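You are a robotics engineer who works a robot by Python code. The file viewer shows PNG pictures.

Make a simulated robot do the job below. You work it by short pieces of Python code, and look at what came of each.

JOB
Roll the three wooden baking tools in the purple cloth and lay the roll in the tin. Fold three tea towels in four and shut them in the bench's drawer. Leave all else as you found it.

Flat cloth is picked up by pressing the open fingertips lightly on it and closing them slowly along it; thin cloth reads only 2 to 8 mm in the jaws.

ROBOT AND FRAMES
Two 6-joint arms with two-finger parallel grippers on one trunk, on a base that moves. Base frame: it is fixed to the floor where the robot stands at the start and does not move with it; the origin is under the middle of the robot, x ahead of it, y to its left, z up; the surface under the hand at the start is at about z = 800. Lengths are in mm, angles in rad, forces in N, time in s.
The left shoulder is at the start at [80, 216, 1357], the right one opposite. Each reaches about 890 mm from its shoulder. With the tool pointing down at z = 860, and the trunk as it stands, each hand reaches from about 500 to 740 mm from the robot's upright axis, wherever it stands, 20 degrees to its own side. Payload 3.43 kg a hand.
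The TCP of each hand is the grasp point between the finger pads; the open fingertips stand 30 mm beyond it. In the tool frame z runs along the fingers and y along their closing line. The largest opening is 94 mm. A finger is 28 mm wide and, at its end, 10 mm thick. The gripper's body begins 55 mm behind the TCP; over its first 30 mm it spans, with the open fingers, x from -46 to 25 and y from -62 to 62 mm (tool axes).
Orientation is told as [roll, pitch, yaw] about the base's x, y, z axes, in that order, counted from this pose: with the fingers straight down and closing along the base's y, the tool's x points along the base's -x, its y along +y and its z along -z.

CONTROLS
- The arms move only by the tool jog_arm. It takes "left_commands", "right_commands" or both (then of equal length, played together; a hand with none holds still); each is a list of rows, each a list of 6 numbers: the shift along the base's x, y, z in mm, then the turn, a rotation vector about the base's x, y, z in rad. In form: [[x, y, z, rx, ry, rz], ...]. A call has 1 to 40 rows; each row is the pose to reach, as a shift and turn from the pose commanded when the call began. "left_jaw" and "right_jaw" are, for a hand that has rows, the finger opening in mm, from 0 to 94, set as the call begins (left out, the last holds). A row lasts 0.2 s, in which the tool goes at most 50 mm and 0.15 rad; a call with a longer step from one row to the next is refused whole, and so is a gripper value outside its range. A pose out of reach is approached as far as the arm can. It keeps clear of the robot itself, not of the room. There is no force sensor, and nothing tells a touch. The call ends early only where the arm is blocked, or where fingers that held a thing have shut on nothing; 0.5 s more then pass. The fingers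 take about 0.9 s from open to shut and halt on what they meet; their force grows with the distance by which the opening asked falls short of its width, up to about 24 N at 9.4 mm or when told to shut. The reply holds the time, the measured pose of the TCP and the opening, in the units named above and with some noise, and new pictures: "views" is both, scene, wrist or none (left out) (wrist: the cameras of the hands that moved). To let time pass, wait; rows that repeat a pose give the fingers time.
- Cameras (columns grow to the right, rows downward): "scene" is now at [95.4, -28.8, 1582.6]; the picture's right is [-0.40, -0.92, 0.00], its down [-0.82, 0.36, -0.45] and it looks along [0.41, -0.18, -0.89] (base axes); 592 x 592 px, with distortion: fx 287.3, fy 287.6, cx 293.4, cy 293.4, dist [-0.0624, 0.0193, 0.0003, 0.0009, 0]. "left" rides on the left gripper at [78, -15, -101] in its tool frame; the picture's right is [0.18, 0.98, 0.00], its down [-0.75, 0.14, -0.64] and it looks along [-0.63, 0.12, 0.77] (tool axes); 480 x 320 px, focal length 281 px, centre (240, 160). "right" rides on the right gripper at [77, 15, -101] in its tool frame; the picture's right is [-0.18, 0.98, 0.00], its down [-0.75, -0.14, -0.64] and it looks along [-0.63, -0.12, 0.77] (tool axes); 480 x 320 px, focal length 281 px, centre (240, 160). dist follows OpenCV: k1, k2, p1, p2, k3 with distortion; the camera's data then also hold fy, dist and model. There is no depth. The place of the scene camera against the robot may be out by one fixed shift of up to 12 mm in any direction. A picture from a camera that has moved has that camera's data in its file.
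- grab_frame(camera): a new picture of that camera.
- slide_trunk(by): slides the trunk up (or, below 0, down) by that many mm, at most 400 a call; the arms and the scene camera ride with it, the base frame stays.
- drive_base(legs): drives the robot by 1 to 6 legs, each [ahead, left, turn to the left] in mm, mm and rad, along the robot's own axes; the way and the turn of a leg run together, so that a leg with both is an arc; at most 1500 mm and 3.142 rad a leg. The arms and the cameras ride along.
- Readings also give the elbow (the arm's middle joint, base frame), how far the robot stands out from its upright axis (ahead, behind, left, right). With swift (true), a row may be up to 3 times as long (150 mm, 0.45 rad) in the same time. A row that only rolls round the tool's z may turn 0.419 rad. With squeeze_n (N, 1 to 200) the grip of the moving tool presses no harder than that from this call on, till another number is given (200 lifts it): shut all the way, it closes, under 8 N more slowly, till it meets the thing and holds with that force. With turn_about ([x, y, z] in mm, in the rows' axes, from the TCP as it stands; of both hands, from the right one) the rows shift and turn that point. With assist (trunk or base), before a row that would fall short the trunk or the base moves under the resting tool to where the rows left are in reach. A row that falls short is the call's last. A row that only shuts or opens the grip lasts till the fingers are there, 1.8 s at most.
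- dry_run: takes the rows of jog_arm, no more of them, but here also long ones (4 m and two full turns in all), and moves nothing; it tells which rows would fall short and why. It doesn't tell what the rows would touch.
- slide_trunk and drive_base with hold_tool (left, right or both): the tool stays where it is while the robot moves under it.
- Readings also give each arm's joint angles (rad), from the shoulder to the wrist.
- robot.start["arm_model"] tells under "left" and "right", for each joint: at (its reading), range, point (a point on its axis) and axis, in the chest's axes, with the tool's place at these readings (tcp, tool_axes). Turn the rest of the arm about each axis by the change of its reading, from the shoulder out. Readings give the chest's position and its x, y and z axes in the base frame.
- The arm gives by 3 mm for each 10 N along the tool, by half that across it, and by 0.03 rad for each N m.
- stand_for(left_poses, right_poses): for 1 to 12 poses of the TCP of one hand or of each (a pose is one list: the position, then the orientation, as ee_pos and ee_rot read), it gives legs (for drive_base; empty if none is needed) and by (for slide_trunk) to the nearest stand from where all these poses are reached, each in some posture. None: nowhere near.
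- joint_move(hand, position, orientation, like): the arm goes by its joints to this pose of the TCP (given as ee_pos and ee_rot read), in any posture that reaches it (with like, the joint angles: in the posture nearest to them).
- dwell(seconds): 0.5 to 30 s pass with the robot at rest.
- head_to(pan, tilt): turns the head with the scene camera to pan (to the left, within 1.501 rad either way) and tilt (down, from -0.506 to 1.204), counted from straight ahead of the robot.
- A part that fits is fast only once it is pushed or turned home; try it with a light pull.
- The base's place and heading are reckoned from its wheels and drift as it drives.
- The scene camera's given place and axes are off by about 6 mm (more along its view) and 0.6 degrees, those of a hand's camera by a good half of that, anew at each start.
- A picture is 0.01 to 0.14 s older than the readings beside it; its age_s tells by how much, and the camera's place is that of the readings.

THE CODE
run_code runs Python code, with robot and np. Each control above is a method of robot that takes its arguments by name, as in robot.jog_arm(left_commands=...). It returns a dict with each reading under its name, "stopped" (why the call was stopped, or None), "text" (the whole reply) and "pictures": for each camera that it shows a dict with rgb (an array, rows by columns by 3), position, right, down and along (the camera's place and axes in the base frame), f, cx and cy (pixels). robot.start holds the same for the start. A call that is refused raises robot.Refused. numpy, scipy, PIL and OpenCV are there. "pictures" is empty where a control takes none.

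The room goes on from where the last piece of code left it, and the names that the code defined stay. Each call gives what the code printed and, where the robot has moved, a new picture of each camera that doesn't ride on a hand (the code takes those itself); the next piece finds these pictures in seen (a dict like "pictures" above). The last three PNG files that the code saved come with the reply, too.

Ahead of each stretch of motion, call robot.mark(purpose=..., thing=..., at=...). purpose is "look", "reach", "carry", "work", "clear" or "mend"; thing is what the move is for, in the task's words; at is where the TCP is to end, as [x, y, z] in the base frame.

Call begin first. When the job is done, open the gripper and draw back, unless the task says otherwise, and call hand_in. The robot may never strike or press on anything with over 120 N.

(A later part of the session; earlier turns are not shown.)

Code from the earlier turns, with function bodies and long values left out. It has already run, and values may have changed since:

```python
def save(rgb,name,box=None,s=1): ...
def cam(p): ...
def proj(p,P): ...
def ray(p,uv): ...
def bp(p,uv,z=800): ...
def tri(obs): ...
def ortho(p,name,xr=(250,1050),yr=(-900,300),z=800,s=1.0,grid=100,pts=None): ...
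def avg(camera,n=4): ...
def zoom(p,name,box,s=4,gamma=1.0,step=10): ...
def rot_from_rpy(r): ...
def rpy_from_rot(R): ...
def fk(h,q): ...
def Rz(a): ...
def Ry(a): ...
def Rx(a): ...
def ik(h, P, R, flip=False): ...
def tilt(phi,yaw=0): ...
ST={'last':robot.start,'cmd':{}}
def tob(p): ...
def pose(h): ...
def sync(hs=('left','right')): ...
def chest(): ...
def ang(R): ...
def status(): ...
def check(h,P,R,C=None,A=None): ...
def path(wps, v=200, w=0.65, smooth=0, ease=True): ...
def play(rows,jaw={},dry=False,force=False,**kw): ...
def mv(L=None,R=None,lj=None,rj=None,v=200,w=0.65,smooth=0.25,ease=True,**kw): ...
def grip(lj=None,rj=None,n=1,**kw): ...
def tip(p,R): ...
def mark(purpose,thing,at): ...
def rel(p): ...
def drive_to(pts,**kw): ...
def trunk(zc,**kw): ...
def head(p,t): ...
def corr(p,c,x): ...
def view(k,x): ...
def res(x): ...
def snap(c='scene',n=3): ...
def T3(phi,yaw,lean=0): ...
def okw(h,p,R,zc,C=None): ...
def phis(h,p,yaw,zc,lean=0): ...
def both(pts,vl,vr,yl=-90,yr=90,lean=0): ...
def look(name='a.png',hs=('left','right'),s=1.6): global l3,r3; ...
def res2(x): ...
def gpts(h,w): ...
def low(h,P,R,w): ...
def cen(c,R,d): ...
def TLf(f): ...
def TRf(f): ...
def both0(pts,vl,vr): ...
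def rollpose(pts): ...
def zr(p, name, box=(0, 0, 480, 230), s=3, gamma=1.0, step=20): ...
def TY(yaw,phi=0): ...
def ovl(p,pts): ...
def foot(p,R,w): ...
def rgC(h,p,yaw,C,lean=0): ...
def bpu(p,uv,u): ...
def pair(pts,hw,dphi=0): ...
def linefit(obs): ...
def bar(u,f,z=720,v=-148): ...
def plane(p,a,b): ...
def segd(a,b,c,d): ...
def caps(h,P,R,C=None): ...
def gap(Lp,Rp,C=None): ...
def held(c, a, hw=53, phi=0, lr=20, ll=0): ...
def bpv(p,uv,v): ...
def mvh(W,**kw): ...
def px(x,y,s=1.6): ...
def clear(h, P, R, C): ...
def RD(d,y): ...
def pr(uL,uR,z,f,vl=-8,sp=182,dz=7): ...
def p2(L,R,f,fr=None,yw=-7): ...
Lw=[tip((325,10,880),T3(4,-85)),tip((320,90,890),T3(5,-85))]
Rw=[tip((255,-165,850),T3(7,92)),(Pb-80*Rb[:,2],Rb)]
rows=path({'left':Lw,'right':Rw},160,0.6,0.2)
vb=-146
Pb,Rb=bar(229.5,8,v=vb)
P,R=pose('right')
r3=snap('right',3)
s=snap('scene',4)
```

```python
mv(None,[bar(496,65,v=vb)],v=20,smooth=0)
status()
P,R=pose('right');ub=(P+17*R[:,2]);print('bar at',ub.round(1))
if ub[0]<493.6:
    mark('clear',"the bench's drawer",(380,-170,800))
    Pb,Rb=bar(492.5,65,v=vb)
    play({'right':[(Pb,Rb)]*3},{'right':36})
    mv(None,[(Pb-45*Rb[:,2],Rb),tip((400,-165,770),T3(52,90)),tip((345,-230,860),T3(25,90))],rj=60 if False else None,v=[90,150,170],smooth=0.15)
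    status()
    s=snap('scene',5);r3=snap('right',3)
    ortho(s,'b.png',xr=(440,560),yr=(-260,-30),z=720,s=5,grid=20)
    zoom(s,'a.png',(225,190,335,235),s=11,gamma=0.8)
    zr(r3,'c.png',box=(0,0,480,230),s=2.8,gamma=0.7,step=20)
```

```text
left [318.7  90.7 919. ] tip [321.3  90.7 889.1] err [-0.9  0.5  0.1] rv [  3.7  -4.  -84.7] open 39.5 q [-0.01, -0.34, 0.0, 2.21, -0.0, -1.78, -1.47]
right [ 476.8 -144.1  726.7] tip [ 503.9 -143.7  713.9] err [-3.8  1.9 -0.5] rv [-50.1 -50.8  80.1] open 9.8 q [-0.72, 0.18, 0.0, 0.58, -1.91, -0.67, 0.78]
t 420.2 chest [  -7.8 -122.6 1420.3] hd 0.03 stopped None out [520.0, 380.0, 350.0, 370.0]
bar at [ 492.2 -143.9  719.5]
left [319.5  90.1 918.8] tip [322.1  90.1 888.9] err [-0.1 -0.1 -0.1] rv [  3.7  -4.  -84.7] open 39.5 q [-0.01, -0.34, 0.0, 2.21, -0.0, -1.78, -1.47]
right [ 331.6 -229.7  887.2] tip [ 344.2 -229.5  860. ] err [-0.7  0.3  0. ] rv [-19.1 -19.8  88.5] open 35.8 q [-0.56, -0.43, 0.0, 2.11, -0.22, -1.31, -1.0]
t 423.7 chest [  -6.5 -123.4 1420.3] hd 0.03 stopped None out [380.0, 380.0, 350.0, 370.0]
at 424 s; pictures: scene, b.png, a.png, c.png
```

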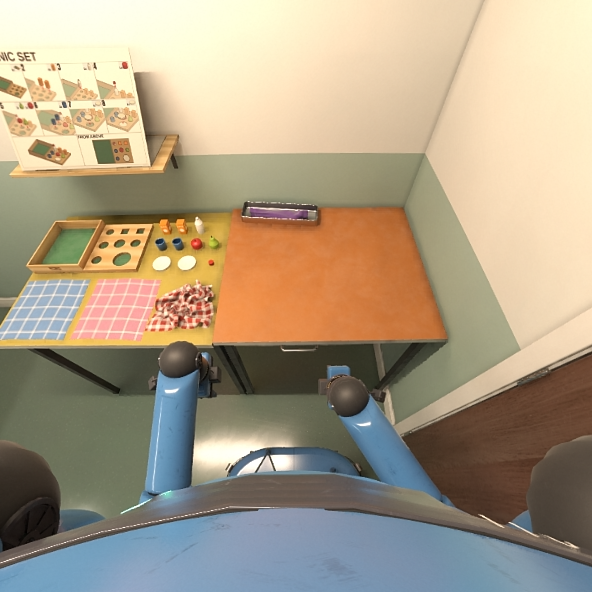

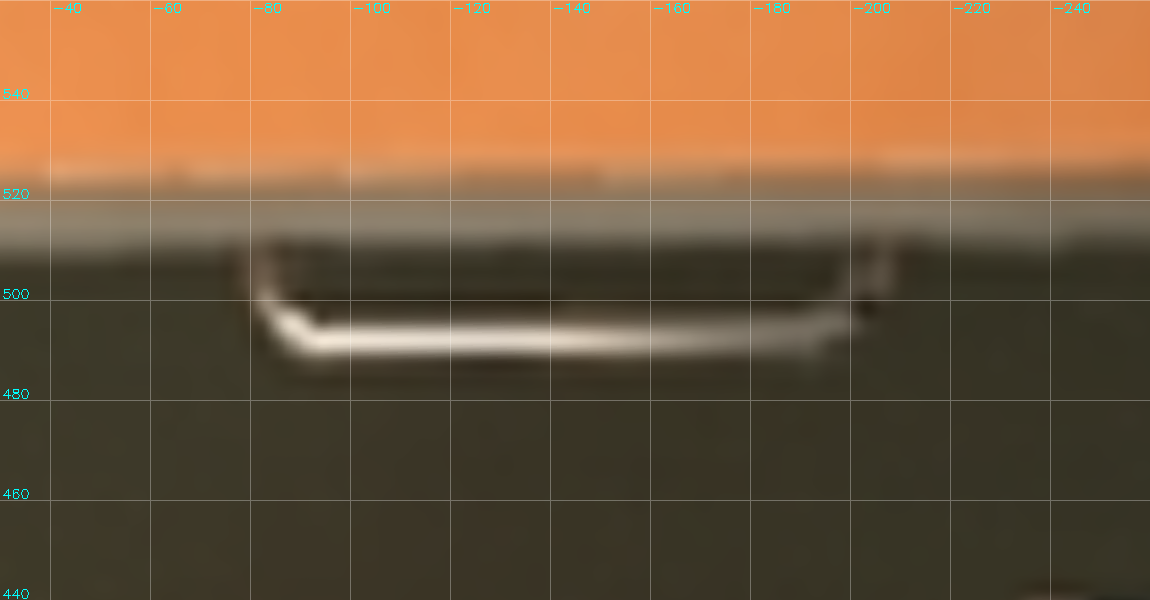

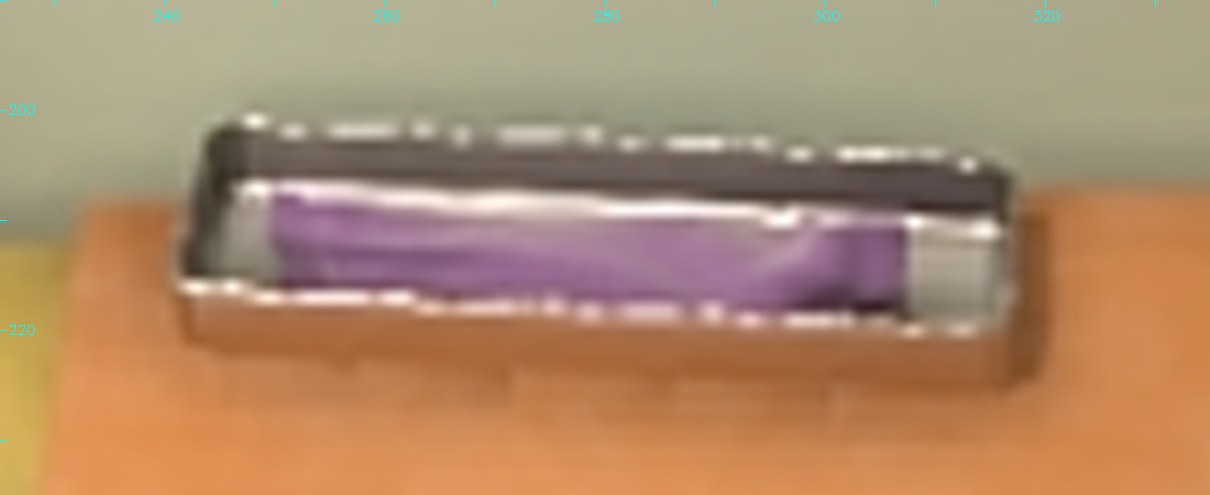

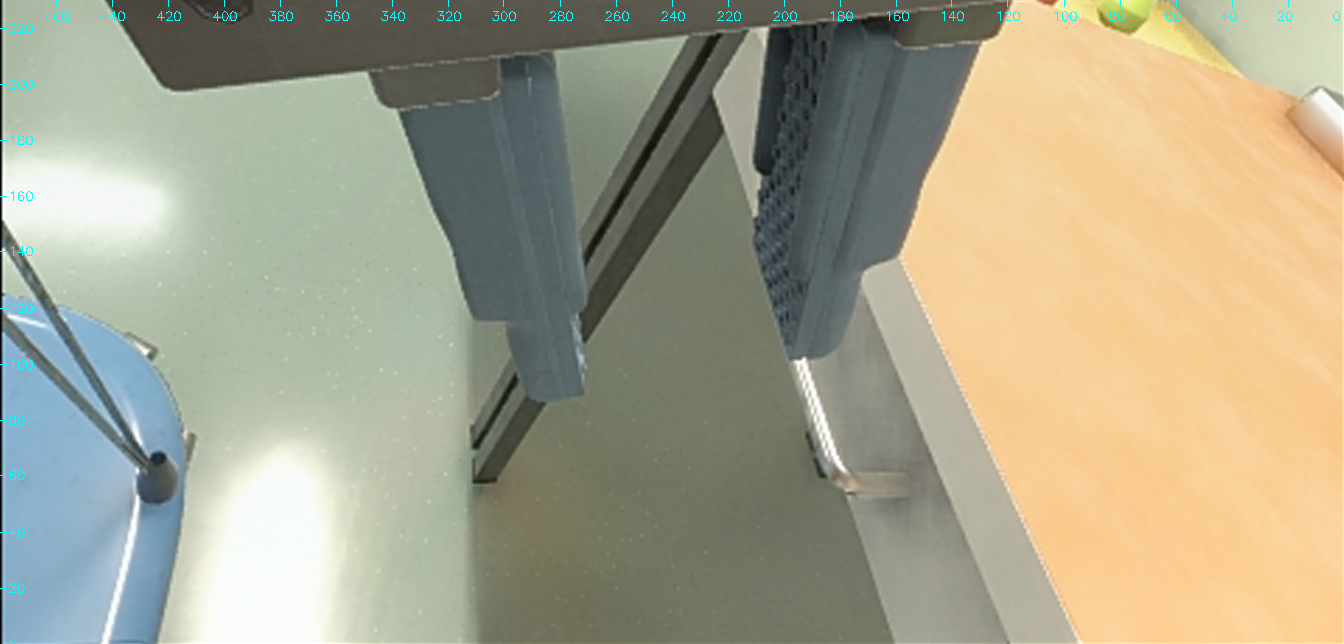

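Request:
hand_in()

```text
Handed in.
```

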